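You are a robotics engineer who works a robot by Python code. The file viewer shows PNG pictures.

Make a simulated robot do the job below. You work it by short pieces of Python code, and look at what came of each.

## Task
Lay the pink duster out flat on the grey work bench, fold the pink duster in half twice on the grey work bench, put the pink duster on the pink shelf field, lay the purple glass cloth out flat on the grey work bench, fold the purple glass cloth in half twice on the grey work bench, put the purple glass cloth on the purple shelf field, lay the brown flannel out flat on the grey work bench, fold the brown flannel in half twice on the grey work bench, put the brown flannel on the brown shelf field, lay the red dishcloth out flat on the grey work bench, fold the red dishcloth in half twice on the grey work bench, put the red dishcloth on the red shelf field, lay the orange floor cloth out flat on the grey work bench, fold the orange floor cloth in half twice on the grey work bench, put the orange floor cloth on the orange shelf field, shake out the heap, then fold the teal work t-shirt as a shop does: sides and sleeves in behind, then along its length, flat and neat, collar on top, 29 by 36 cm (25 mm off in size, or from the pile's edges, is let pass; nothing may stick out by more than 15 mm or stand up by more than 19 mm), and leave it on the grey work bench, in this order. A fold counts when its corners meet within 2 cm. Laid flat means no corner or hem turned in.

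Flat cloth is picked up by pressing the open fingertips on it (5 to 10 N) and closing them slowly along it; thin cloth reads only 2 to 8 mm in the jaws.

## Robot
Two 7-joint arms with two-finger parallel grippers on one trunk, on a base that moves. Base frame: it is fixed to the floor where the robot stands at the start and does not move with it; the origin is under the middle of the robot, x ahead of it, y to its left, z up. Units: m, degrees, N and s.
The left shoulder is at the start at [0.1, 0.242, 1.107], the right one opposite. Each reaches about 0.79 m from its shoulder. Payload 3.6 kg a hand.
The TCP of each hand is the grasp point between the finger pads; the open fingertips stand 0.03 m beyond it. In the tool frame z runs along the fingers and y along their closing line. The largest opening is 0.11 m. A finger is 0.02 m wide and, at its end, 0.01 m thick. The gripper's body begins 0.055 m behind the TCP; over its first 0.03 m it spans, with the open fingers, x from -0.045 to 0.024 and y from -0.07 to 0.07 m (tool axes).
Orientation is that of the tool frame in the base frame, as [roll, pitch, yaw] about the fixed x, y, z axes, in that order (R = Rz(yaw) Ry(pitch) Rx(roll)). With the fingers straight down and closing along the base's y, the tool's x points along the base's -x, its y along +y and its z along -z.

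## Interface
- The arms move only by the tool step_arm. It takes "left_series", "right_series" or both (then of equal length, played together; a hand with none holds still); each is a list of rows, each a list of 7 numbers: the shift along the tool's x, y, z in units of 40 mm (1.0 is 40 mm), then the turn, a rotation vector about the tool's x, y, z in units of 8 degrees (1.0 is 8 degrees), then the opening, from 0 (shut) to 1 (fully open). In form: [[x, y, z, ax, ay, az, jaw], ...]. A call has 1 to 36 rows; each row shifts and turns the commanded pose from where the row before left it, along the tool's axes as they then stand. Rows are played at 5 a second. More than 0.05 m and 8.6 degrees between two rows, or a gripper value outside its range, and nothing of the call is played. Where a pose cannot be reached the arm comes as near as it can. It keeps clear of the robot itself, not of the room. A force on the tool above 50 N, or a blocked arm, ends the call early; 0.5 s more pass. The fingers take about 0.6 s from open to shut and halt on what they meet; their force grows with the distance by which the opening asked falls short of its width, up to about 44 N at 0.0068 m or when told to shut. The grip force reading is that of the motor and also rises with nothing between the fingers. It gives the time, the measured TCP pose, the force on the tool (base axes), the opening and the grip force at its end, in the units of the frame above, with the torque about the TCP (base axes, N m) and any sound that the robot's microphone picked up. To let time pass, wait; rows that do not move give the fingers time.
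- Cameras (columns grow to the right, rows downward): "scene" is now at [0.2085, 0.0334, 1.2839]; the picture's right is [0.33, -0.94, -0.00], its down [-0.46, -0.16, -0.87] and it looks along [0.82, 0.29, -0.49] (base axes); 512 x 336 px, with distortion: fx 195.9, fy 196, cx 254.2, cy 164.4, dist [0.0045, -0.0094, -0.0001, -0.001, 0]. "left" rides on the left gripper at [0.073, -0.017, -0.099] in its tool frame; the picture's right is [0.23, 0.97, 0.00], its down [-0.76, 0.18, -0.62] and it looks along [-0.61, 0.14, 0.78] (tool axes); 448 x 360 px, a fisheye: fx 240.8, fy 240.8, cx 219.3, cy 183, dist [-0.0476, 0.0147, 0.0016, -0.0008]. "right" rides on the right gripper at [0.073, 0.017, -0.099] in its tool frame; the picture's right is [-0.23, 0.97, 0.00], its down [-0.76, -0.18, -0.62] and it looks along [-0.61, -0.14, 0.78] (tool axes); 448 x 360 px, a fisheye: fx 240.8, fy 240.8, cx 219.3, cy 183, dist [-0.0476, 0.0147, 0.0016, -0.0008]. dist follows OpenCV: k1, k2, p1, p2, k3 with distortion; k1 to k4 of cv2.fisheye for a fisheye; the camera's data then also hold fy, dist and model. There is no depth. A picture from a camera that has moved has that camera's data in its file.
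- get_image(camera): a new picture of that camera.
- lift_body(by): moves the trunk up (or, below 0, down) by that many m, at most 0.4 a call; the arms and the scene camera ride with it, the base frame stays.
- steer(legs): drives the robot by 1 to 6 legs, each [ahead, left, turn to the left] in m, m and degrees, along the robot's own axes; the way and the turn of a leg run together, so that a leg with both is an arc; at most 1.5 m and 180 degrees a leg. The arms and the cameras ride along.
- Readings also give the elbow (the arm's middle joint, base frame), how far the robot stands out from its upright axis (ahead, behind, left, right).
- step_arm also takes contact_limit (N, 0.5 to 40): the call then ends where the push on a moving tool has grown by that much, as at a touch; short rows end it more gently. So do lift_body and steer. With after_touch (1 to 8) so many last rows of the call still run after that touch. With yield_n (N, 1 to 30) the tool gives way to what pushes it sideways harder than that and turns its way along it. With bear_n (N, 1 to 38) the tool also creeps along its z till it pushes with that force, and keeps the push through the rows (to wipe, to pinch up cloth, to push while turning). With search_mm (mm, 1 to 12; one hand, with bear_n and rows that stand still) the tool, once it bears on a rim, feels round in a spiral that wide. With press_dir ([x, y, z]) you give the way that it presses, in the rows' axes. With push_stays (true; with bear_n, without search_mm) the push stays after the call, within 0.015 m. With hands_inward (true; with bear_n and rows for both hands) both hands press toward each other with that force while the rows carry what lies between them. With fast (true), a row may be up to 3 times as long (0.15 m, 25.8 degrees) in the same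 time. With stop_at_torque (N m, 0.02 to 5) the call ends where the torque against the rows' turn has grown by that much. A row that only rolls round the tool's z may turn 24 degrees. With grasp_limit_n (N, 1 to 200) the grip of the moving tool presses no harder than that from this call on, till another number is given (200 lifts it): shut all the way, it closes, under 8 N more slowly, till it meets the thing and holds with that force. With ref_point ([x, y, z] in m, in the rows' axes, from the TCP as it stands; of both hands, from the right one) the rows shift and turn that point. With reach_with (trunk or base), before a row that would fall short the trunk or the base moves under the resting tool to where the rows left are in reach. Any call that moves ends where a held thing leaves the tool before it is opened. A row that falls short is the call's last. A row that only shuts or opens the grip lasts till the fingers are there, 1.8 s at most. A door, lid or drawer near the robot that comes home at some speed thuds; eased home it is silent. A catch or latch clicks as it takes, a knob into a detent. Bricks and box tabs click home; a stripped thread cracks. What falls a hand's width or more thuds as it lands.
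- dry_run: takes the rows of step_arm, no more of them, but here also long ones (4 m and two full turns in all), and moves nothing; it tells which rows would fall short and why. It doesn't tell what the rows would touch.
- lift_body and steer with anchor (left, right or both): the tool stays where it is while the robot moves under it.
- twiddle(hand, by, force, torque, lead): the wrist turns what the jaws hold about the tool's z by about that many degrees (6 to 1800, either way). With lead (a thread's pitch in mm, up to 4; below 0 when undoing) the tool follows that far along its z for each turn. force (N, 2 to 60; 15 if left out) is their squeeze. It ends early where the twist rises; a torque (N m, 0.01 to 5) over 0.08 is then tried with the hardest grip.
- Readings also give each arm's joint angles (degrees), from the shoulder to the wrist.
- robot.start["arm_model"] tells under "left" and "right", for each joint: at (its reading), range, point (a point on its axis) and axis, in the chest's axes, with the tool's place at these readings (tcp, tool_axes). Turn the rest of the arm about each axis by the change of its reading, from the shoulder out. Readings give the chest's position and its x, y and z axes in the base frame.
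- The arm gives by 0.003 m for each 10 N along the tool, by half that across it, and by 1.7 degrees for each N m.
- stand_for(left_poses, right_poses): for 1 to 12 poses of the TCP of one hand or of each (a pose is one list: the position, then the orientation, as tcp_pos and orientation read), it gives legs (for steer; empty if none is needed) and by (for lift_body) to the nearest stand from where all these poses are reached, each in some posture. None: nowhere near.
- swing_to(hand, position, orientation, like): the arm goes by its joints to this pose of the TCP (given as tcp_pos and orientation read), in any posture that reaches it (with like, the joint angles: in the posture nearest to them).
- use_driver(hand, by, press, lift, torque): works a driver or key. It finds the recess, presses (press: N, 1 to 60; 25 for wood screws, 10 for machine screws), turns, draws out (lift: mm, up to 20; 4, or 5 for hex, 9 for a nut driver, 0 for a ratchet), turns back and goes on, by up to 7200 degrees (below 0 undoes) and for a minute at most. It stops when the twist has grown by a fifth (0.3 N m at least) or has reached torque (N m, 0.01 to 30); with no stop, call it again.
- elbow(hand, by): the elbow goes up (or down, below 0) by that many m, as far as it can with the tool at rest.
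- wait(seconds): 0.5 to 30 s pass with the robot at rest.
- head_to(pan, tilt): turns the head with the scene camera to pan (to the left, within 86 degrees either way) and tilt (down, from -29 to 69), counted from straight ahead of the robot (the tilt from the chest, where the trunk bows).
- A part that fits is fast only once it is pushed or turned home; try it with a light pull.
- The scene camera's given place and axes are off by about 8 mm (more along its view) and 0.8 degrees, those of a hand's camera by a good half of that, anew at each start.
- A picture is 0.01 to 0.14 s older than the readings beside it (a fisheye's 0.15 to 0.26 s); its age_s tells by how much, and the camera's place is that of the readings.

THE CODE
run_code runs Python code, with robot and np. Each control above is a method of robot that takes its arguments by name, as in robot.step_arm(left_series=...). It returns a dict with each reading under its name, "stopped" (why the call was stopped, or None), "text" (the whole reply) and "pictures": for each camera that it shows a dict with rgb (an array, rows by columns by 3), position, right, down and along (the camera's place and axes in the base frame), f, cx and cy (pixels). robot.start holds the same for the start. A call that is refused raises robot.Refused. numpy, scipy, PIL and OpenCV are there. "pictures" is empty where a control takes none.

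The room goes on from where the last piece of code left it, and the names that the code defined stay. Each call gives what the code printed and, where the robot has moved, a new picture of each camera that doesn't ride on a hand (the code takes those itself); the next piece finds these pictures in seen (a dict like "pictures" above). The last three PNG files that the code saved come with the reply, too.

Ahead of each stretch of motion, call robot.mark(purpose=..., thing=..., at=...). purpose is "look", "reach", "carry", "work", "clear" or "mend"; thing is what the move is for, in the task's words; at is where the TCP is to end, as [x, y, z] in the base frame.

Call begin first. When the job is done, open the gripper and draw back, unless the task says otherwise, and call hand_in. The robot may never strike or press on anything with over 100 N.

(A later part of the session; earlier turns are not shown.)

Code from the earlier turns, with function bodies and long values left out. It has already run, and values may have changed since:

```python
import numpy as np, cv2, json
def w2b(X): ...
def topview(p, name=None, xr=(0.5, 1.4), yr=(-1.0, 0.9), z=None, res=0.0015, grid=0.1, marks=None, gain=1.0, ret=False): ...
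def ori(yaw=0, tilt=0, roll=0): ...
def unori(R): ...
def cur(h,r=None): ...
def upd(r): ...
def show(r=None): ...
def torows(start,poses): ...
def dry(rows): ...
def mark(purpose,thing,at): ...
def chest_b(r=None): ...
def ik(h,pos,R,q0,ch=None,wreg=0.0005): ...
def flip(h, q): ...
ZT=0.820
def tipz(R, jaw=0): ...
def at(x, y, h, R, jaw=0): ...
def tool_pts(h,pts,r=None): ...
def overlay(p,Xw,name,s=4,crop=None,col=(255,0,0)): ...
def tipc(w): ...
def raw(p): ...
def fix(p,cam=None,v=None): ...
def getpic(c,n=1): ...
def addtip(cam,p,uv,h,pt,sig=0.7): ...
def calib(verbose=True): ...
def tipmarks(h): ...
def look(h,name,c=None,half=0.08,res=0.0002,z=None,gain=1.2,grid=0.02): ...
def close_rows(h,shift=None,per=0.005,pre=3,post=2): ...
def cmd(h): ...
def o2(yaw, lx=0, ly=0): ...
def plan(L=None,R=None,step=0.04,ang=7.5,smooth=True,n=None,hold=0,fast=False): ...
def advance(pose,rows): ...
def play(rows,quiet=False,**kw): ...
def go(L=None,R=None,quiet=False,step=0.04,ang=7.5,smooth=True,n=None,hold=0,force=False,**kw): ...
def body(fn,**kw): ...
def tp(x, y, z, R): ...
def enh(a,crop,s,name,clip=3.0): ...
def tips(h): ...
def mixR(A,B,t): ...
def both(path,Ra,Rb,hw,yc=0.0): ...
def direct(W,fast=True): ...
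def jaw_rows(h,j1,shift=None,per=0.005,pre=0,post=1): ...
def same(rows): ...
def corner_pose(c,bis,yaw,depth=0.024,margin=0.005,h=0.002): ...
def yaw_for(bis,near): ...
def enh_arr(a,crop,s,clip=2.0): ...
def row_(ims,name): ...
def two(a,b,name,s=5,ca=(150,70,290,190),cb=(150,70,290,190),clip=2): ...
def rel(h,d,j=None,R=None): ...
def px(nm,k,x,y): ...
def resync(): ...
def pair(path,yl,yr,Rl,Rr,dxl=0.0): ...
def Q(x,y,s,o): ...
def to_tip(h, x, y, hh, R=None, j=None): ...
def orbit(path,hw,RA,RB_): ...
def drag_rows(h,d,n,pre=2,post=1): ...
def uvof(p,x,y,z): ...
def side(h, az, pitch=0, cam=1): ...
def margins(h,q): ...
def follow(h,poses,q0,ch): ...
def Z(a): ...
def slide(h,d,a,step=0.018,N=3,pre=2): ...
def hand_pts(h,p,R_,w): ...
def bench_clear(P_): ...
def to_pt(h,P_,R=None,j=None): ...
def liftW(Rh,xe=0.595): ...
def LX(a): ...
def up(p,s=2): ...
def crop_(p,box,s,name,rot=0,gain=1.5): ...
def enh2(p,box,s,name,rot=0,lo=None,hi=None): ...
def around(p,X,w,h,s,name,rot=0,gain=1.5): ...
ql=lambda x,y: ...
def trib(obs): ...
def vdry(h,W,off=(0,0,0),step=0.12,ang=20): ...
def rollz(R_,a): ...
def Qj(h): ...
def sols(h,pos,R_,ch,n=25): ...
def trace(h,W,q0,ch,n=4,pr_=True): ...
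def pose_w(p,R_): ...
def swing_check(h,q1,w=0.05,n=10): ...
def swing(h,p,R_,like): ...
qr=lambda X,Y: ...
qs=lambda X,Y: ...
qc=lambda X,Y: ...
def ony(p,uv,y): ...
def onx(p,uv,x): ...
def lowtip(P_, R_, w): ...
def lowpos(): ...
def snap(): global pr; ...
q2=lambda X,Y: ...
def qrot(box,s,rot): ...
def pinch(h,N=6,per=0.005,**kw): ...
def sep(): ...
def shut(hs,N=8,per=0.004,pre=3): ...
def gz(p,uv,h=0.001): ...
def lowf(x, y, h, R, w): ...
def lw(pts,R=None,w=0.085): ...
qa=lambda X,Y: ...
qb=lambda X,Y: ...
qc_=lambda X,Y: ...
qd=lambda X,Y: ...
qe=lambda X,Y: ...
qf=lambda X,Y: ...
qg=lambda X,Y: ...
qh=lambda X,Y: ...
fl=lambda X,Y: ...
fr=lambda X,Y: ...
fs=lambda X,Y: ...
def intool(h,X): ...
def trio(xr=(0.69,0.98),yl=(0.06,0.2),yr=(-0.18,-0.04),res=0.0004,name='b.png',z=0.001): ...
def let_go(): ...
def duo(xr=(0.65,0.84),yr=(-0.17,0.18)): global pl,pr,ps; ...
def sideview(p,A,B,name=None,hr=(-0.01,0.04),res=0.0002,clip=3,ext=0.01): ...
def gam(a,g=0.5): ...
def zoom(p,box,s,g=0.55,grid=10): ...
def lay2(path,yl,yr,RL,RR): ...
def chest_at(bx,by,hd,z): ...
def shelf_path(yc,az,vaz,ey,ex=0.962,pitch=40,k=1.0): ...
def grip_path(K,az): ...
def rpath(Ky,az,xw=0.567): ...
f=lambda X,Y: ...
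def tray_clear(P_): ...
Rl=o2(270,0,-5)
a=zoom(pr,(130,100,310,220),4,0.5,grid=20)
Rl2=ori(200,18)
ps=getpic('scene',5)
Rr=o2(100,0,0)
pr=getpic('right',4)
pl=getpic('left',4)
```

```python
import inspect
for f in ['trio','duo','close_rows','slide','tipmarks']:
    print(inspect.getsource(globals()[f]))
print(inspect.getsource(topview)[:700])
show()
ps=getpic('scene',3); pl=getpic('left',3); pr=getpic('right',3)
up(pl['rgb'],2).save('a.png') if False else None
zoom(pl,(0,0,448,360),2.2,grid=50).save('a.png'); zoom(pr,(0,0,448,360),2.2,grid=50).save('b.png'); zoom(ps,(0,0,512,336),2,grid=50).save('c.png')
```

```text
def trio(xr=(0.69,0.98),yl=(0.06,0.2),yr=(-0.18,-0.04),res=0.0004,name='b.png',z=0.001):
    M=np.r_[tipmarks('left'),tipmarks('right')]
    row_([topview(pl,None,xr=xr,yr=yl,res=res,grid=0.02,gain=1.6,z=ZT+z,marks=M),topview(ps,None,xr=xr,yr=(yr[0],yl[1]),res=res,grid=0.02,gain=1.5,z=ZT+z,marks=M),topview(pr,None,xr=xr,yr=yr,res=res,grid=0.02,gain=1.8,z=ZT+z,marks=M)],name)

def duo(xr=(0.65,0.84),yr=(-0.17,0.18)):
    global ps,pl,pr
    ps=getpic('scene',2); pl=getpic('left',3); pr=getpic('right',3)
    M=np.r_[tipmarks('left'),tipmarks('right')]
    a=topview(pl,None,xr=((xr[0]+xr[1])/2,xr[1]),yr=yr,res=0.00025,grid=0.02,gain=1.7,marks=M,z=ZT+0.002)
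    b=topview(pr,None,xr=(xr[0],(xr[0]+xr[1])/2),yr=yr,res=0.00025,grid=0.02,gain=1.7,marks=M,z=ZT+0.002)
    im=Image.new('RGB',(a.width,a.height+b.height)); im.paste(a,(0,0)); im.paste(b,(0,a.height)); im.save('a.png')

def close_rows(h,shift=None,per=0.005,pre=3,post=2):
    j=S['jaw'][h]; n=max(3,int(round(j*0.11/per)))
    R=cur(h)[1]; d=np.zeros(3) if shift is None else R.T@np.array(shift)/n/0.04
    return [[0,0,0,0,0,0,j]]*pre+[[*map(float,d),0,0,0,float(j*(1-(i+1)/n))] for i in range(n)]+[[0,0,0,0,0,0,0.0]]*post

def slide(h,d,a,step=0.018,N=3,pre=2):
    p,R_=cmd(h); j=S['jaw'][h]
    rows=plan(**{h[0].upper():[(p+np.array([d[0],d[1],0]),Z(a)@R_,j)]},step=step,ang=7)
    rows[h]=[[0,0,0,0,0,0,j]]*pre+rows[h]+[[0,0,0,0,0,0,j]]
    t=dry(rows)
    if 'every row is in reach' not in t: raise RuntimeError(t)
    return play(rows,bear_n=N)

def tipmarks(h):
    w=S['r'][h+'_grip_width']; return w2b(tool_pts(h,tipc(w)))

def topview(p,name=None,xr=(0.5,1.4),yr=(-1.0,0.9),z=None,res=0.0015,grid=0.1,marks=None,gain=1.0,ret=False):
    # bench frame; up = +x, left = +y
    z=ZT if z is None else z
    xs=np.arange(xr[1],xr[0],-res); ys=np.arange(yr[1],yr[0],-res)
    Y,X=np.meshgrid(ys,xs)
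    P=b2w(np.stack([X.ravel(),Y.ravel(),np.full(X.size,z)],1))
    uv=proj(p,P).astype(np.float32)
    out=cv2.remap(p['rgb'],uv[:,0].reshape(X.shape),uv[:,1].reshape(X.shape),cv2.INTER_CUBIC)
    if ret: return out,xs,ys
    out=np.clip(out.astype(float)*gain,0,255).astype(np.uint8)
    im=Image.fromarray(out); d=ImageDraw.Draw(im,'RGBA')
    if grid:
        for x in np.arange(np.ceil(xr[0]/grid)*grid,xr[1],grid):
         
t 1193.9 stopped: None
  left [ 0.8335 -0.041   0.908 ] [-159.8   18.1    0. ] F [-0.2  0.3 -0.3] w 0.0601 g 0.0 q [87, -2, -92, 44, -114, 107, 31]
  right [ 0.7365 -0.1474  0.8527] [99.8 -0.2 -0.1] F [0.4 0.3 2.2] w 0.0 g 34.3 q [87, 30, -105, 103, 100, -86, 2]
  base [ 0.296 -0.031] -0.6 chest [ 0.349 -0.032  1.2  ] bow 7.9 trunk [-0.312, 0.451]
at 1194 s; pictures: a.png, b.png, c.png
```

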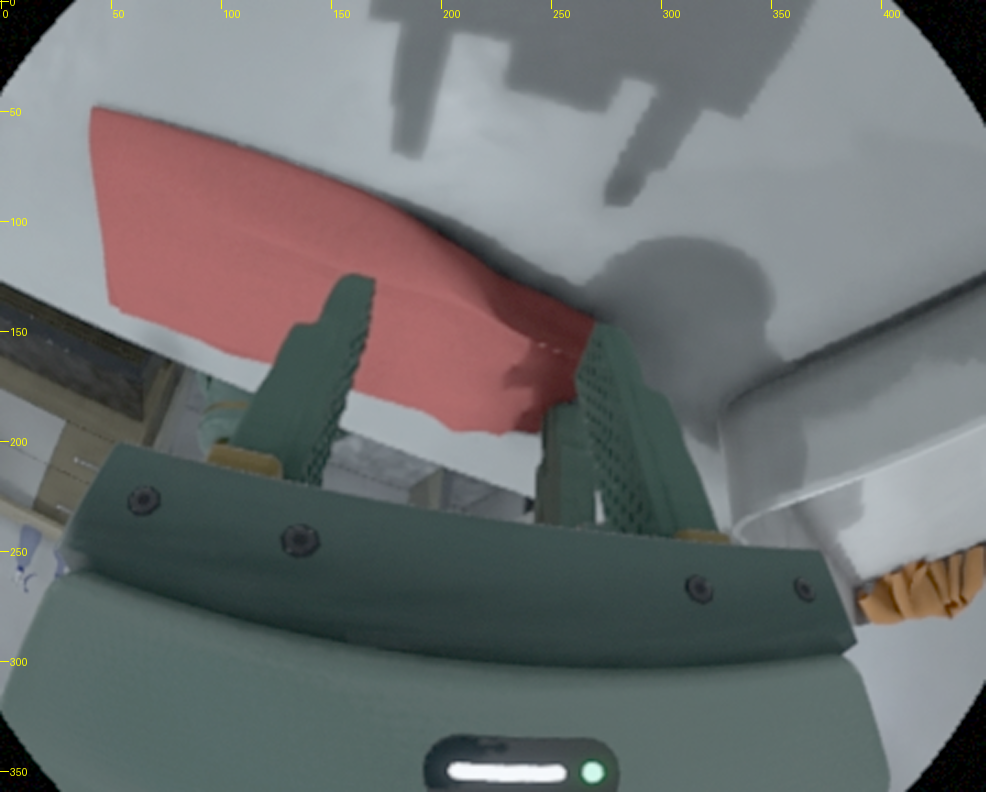

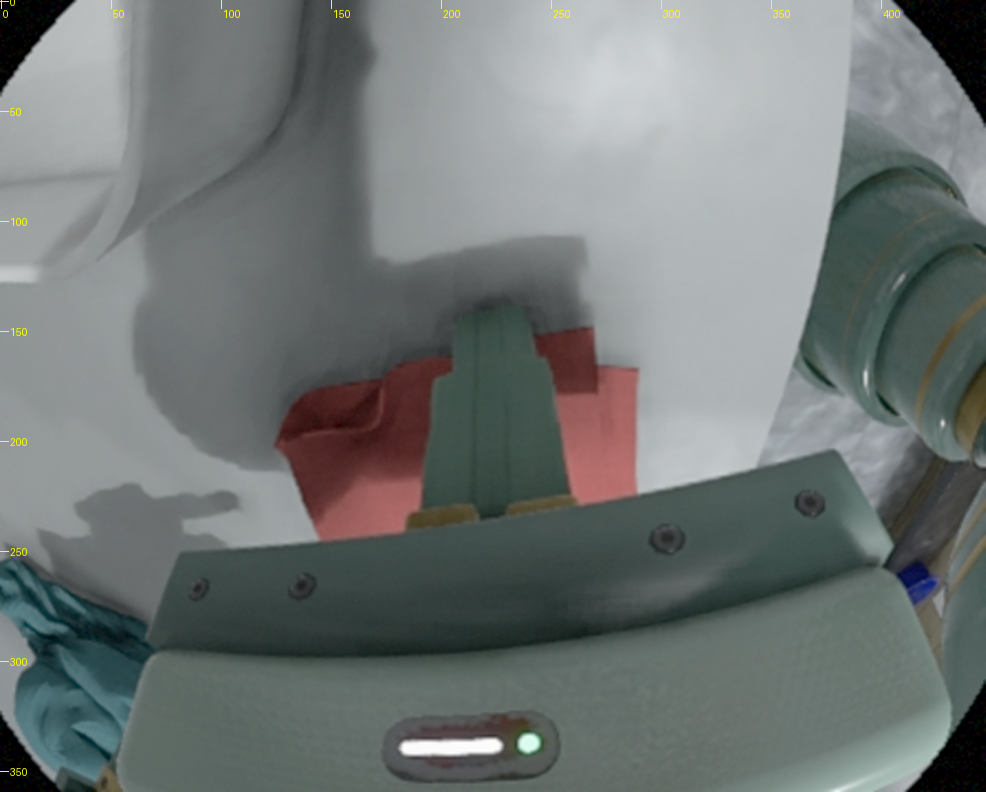

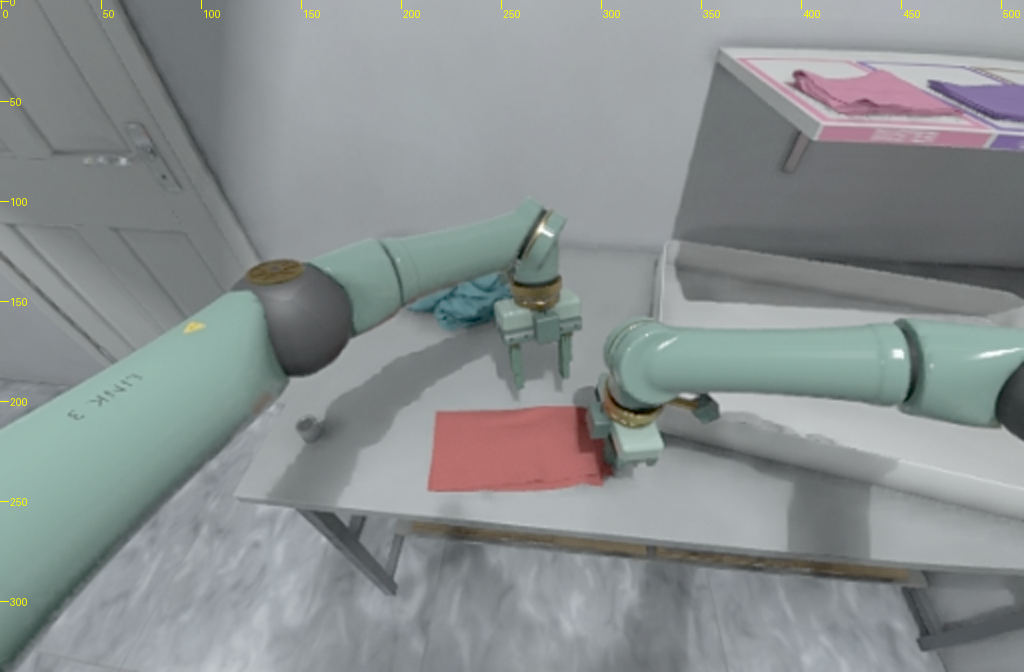

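```python
pl=getpic('left',6); pr=getpic('right',6)
zoom(pr,(110,130,300,250),6,g=0.5,grid=10).save('a.png'); zoom(pl,(150,90,300,210),7,g=0.5,grid=10).save('b.png')
topview(pl,'c.png',xr=(0.64,0.84),yr=(-0.18,0.15),res=0.0003,grid=0.02,gain=1.7,z=ZT+0.002)
print(pl['position'],w2b(pl['position']),w2b(pr['position']))
```

```text
[0.69628166 0.60083946 0.97504302] [0.91966116 0.00628827 0.97504302] [ 0.73418192 -0.2275967   0.95099545]
at 1194 s; pictures: a.png, b.png, c.png
```

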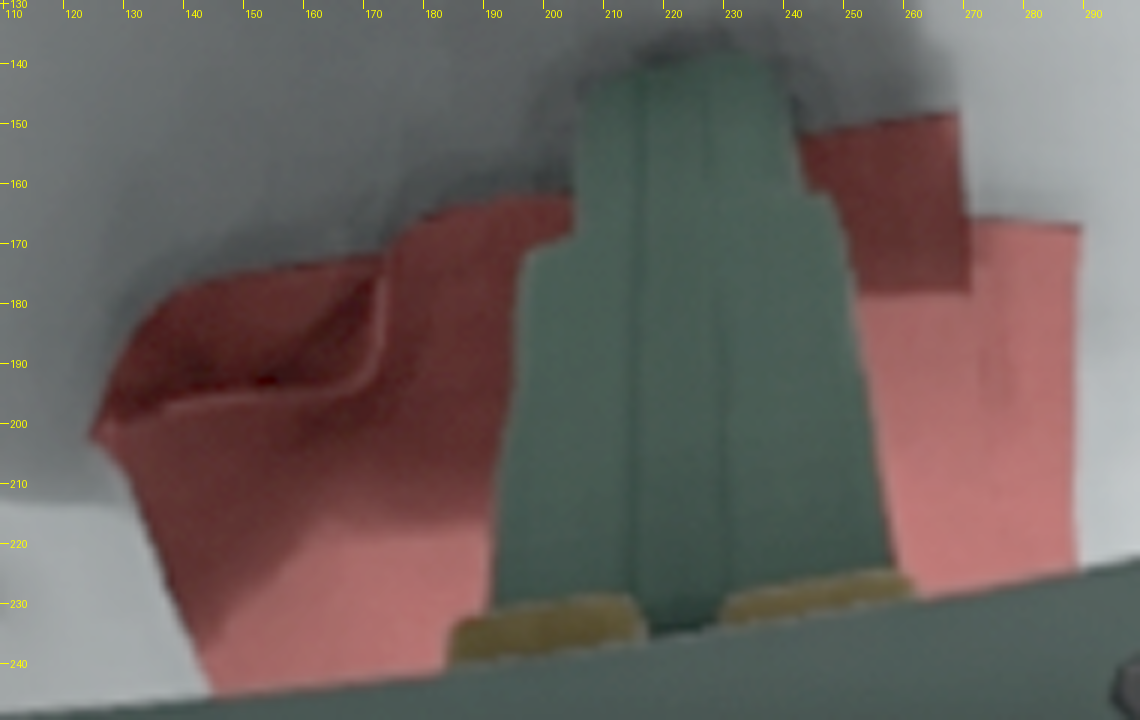

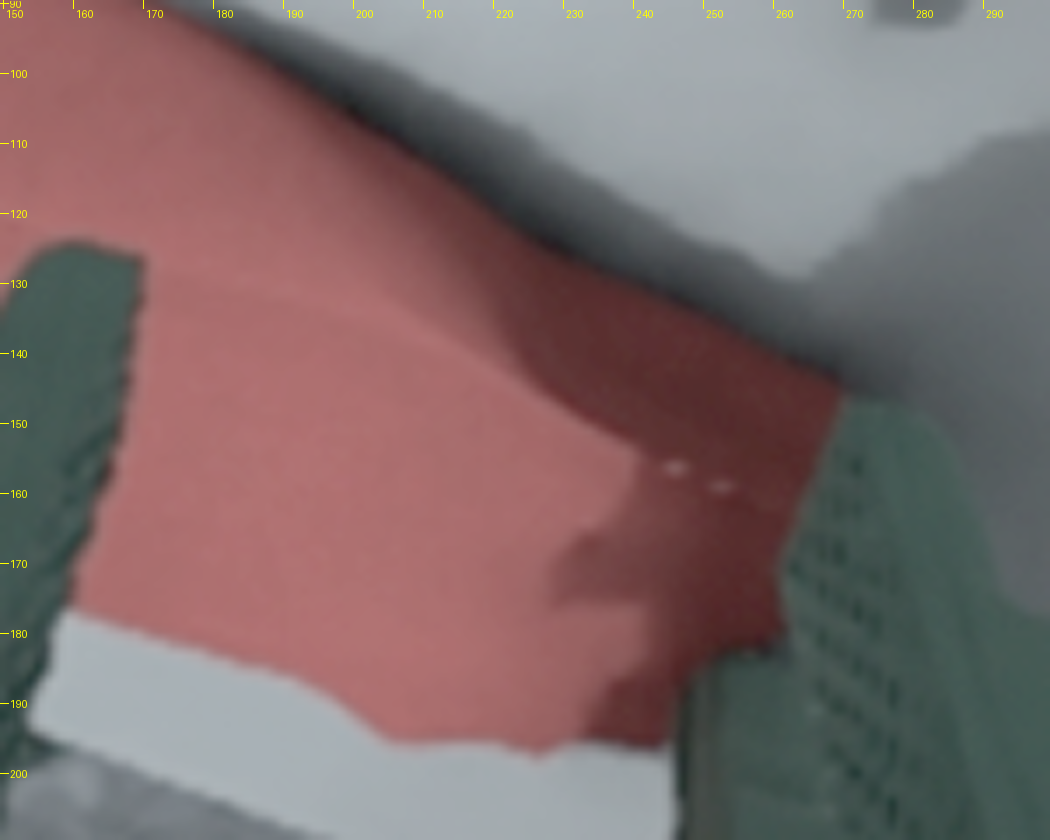

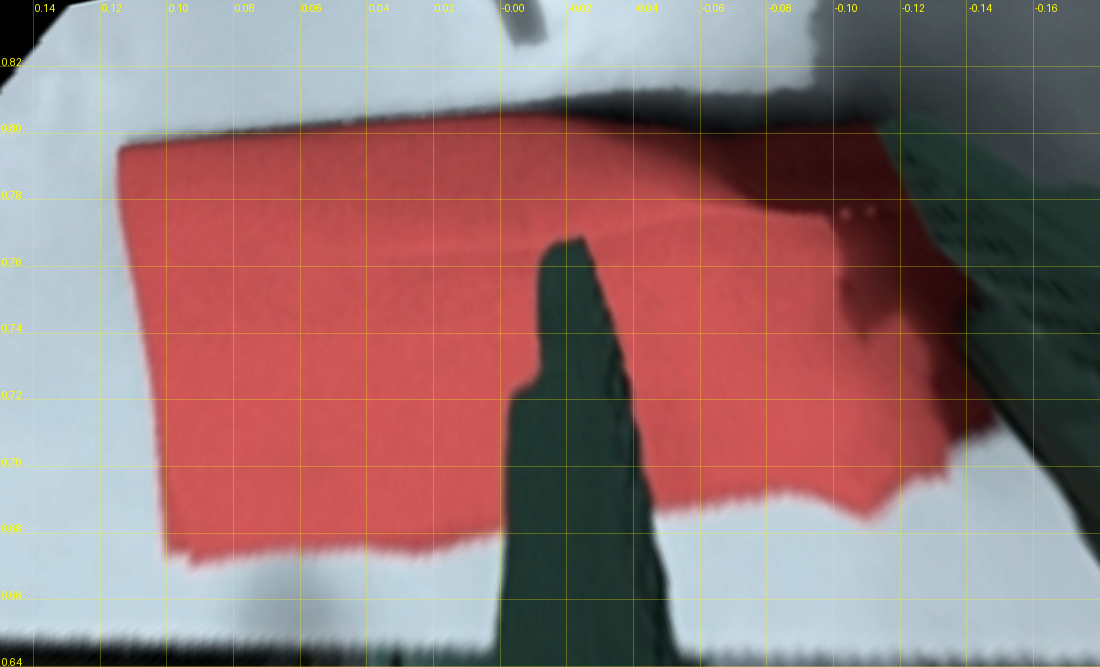

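```python
mark('mend','red dishcloth',at(0.766,-0.122,0.03,o2(100),0.47))
Rr=o2(100)
r=go(L=[to_tip('left',0.83,0.0,0.06),to_tip('left',0.835,0.055,0.06)],R=[to_tip('right',0.7365,-0.146,0.022,Rr,0.1),to_tip('right',0.762,-0.124,0.036,Rr,0.47)],step=0.025)
pl=getpic('left',4); pr=getpic('right',4)
zoom(pr,(90,100,330,260),5,g=0.5,grid=10).save('a.png'); zoom(pl,(150,70,400,230),4.5,g=0.5,grid=10).save('b.png')
M=np.r_[tipmarks('right')]; print(M.round(4))
topview(pr,'c.png',xr=(0.66,0.84),yr=(-0.18,-0.02),res=0.0002,grid=0.02,gain=1.9,z=ZT+0.002,marks=M)
```

```text
t 1195.1 stopped: None
  left [0.8426 0.0597 0.9105] [-159.8   18.1    0. ] F [0.3 0.7 0.3] w 0.0601 g 0.1 q [87, 14, -91, 57, -116, 109, 28]
  right [ 0.7632 -0.1262  0.8854] [99.9 -0.   0.4] F [-0.2 -0.7  0.7] w 0.0519 g 0.1 q [91, 25, -103, 97, 108, -89, 0]
  base [ 0.296 -0.031] -0.6 chest [ 0.348 -0.031  1.2  ] bow 7.9 trunk [-0.312, 0.451]
[[ 0.7391 -0.1406  0.8556]
 [ 0.7293 -0.1423  0.8557]
 [ 0.7357 -0.1209  0.8556]
 [ 0.7258 -0.1226  0.8557]
 [ 0.7903 -0.1317  0.8552]
 [ 0.8001 -0.1299  0.8551]
 [ 0.7868 -0.112   0.8552]
 [ 0.7967 -0.1102  0.8551]]
at 1195 s; pictures: scene, a.png, b.png, c.png
```

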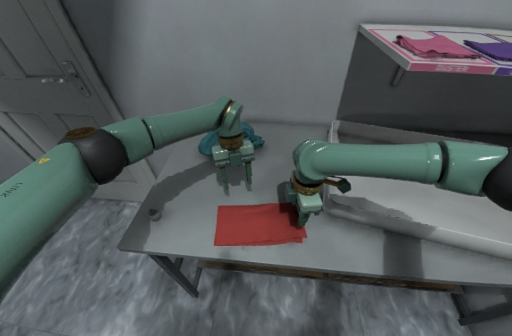

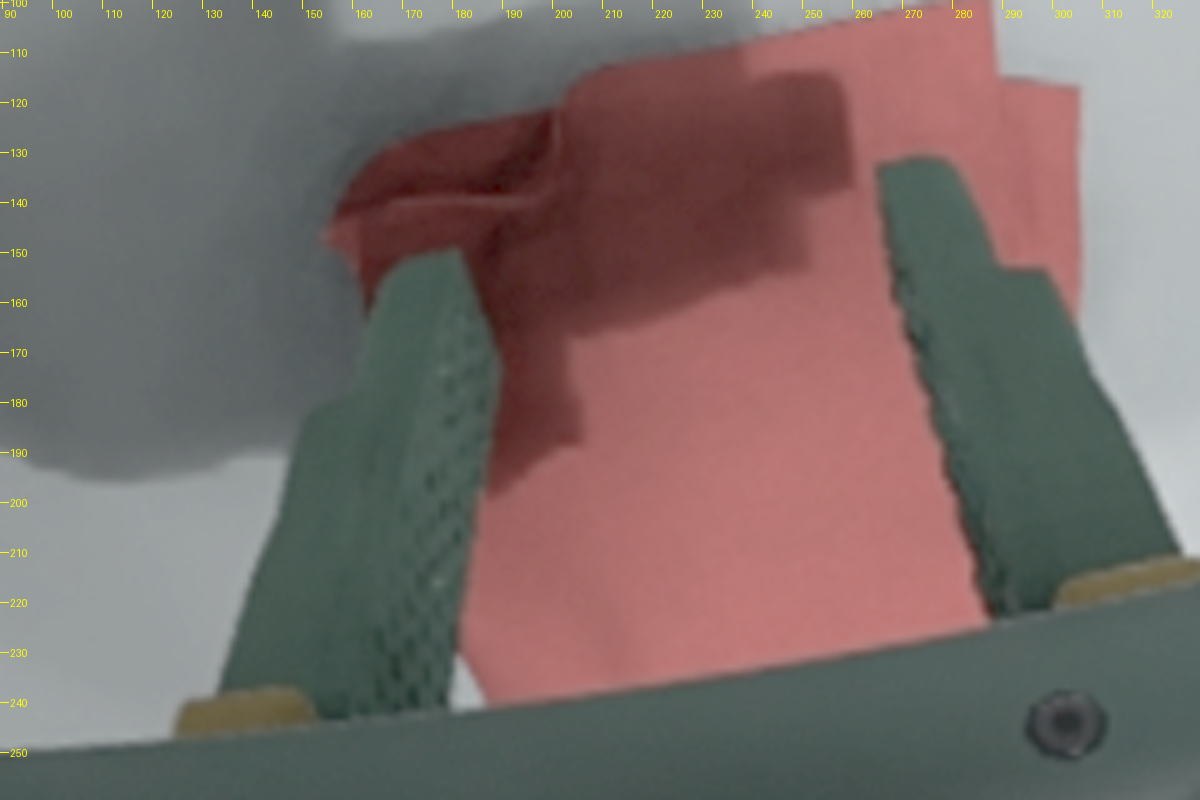

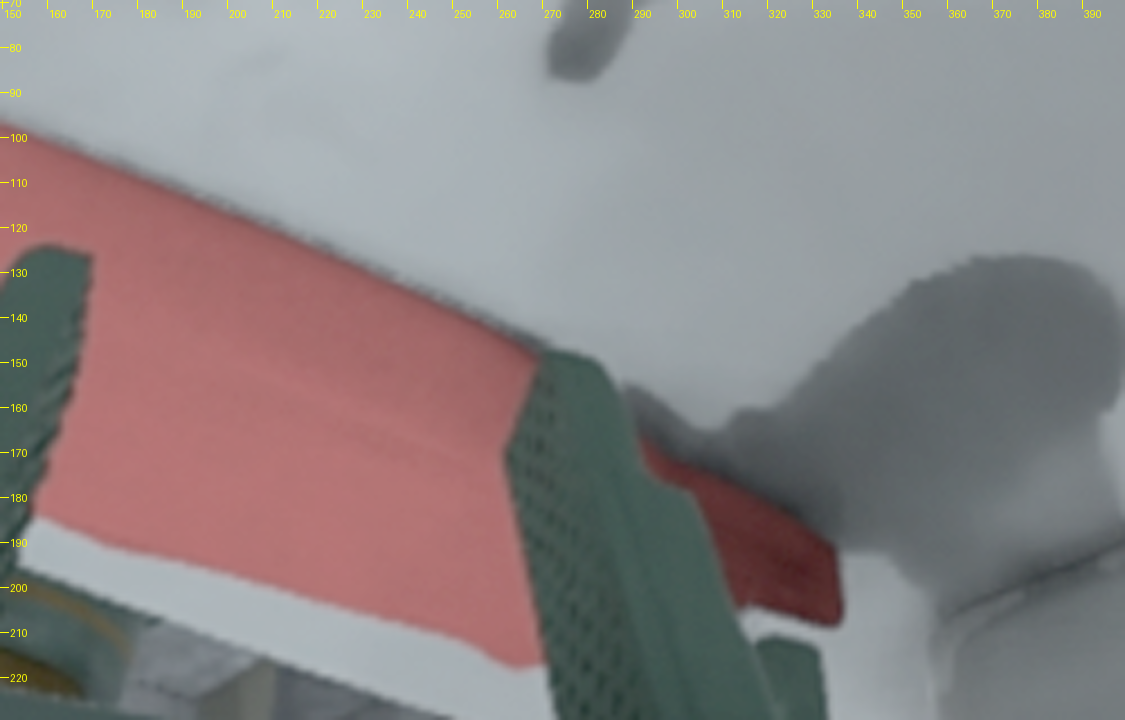

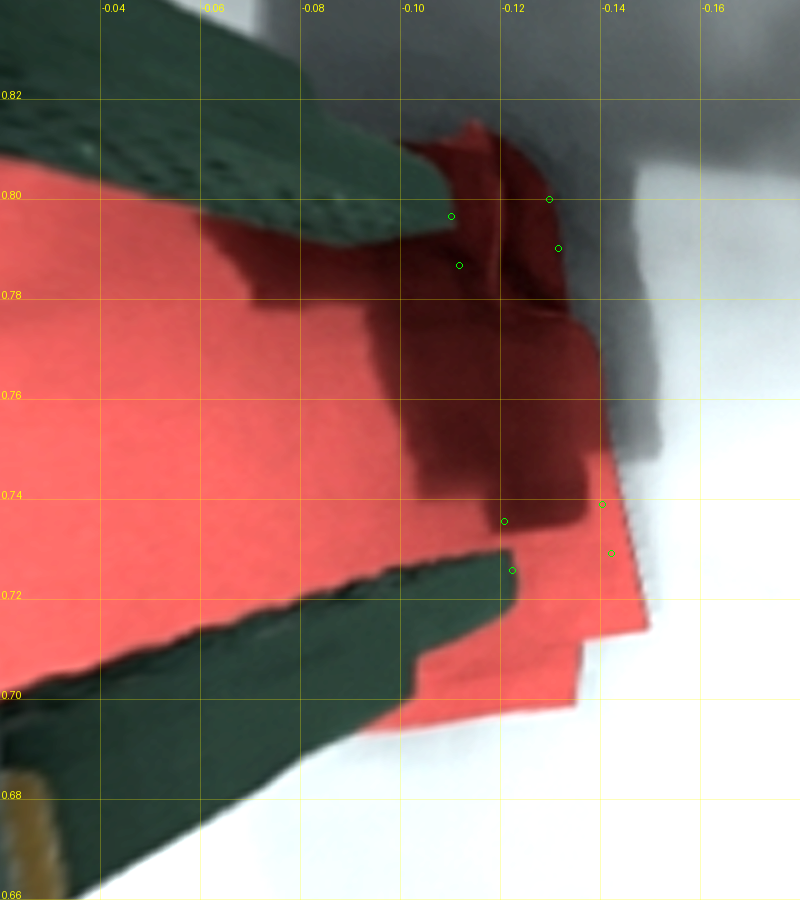

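```python
r=go(R=[to_tip('right',0.763,-0.1245,0.021,Rr,0.47),to_tip('right',0.768,-0.1235,0.005,Rr,0.55)],step=0.008,quiet=True)
r=play({'right':[[0,0,0,0,0,0,0.55]]*3},bear_n=4)
pr=getpic('right',4)
zoom(pr,(90,100,350,260),4.5,g=0.5,grid=10).save('a.png')
M=np.r_[tipmarks('right')]; print(M.round(4))
topview(pr,'c.png',xr=(0.66,0.84),yr=(-0.18,-0.02),res=0.0002,grid=0.02,gain=1.9,z=ZT+0.002,marks=M)
```

```text
t 1197.4 stopped: None
  left [0.8425 0.0592 0.9107] [-159.8   18.1    0. ] F [-0.2 -0.7  0.2] w 0.0601 g 0.0 q [87, 14, -91, 57, -116, 109, 28]
  right [ 0.7668 -0.1229  0.8542] [100.    0.1  -0.1] F [ 0.2 -0.3  3.2] w 0.0598 g 0.0 q [87, 24, -104, 93, 104, -87, -2]
  base [ 0.296 -0.031] -0.6 chest [ 0.348 -0.031  1.2  ] bow 7.8 trunk [-0.312, 0.451]
[[ 0.7391 -0.1379  0.8241]
 [ 0.7293 -0.1396  0.8241]
 [ 0.7357 -0.1182  0.8242]
 [ 0.7258 -0.1199  0.8241]
 [ 0.798  -0.1275  0.8242]
 [ 0.8079 -0.1257  0.8243]
 [ 0.7946 -0.1078  0.8243]
 [ 0.8044 -0.1061  0.8243]]
at 1197 s; pictures: scene, a.png, c.png
```

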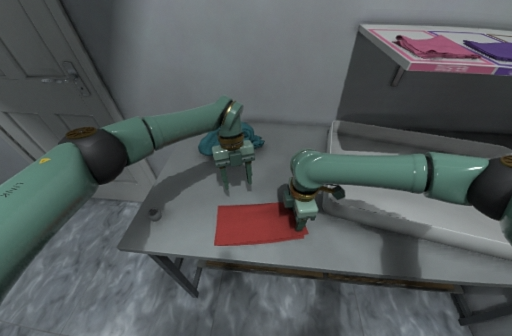

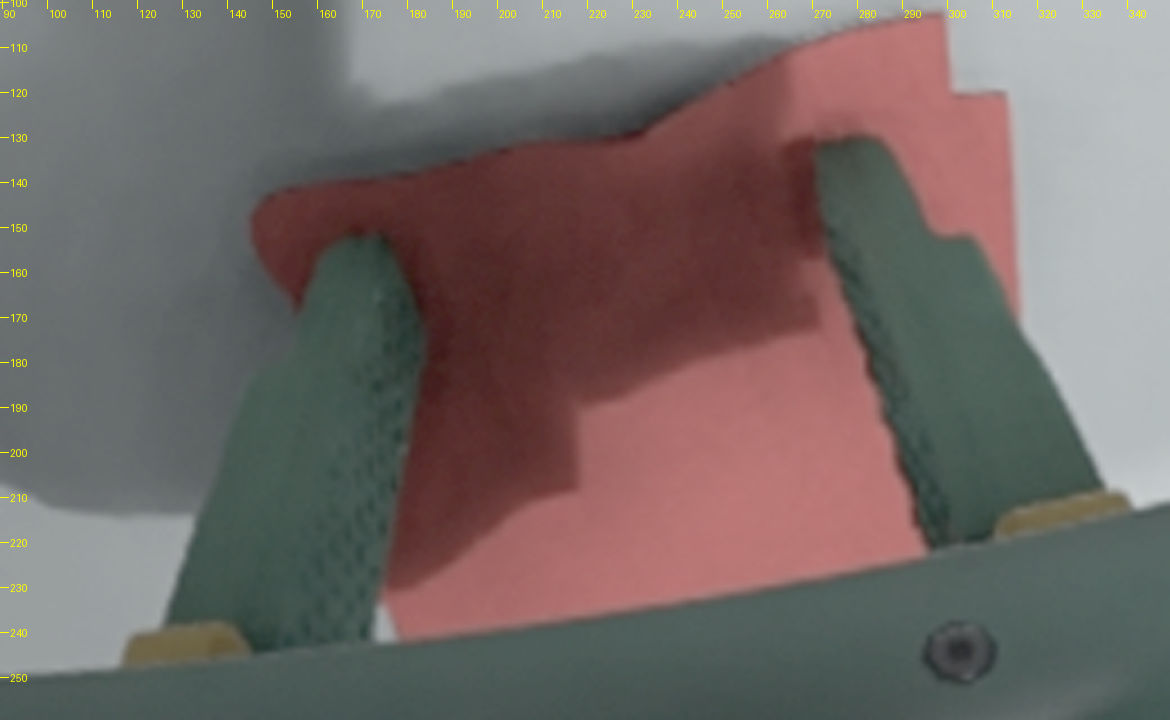

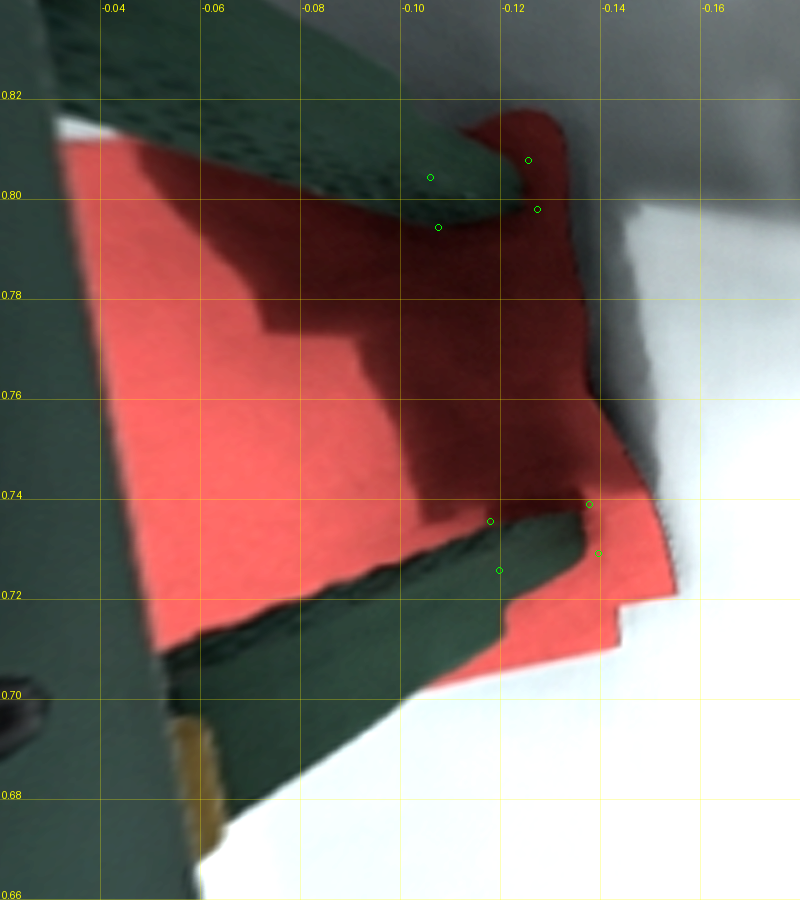

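```python
p,R_=cur('right'); yv=R_[:,1]; print(yv)
n=6; dw=0.026
sg=1.0 if yv[0]<0 else -1.0
rows=[[0,sg*dw/2/n/0.04,0,0,0,0,float(0.55+dw/0.11*(i+1)/n)] for i in range(n)]
rows+= [[0,0,0,0,0,0,rows[-1][6]]]
r=play({'right':rows},bear_n=4)
pr=getpic('right',4)
zoom(pr,(90,80,370,260),4.2,g=0.5,grid=10).save('a.png')
M=np.r_[tipmarks('right')]; print(M.round(4))
topview(pr,'c.png',xr=(0.66,0.84),yr=(-0.18,-0.02),res=0.0002,grid=0.02,gain=1.9,z=ZT+0.002,marks=M)
```

```text
[-0.98480678 -0.17364491 -0.00174533]
t 1199.0 stopped: None
  left [0.8425 0.0593 0.9106] [-159.8   18.1    0. ] F [0.4 0.  0.2] w 0.0601 g 0.0 q [87, 14, -91, 57, -116, 109, 28]
  right [ 0.7551 -0.1235  0.8538] [99.9  0.2 -0.2] F [ 1.3 -0.8  4. ] w 0.0865 g 0.2 q [87, 25, -104, 97, 102, -86, 0]
  base [ 0.296 -0.031] -0.6 chest [ 0.348 -0.031  1.2  ] bow 7.8 trunk [-0.312, 0.451]
[[ 0.7143 -0.1407  0.8236]
 [ 0.7044 -0.1424  0.8236]
 [ 0.7108 -0.121   0.8237]
 [ 0.701  -0.1227  0.8236]
 [ 0.7995 -0.1258  0.8239]
 [ 0.8093 -0.1241  0.824 ]
 [ 0.7961 -0.1061  0.824 ]
 [ 0.8059 -0.1044  0.824 ]]
at 1199 s; pictures: scene, a.png, c.png
```

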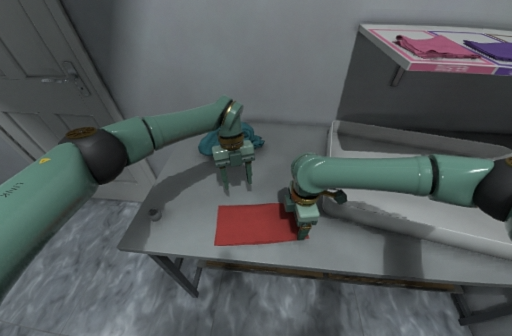

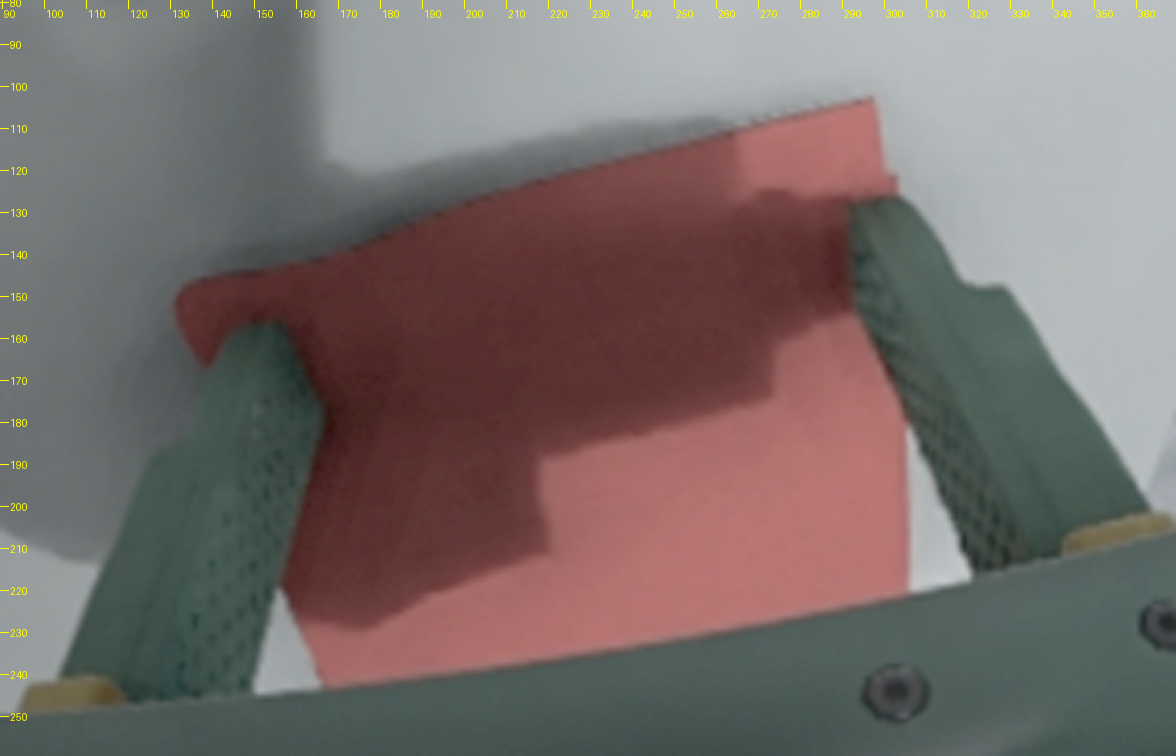

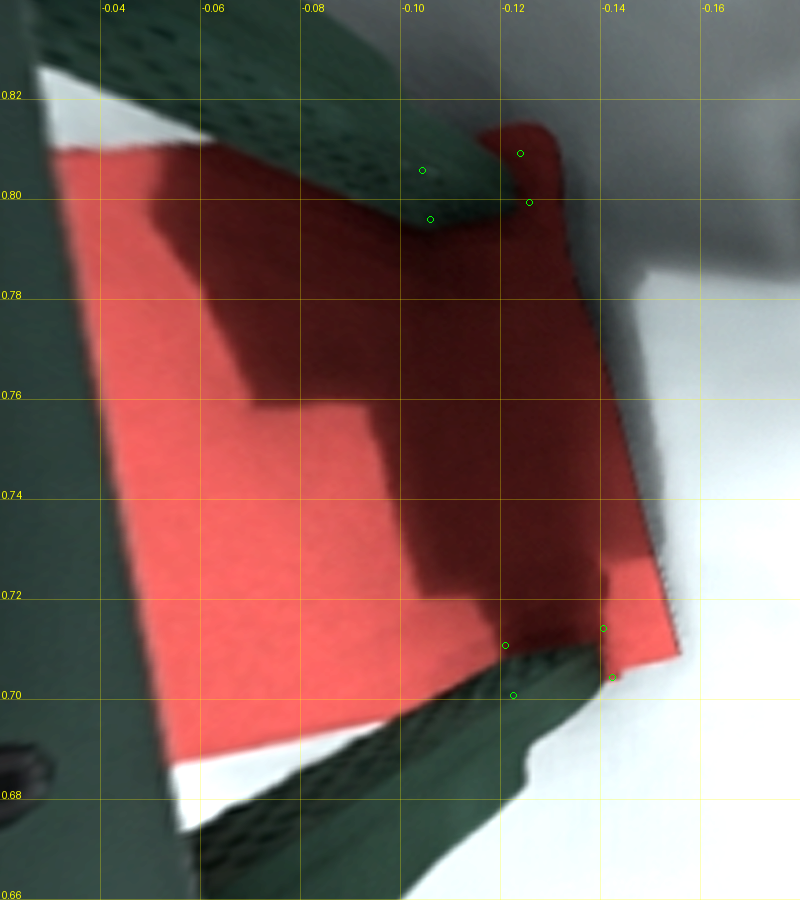

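```python
pl=getpic('left',8); pr=getpic('right',8); ps=getpic('scene',4)
zoom(pl,(230,130,380,250),7,g=0.45,grid=10).save('a.png')
zoom(pr,(115,115,215,200),10,g=0.4,grid=10).save('b.png')
topview(ps,'c.png',xr=(0.64,0.86),yr=(-0.2,0.16),res=0.0004,grid=0.02,gain=1.5,z=ZT+0.002)
```

```text
at 1199 s; pictures: a.png, b.png, c.png
```

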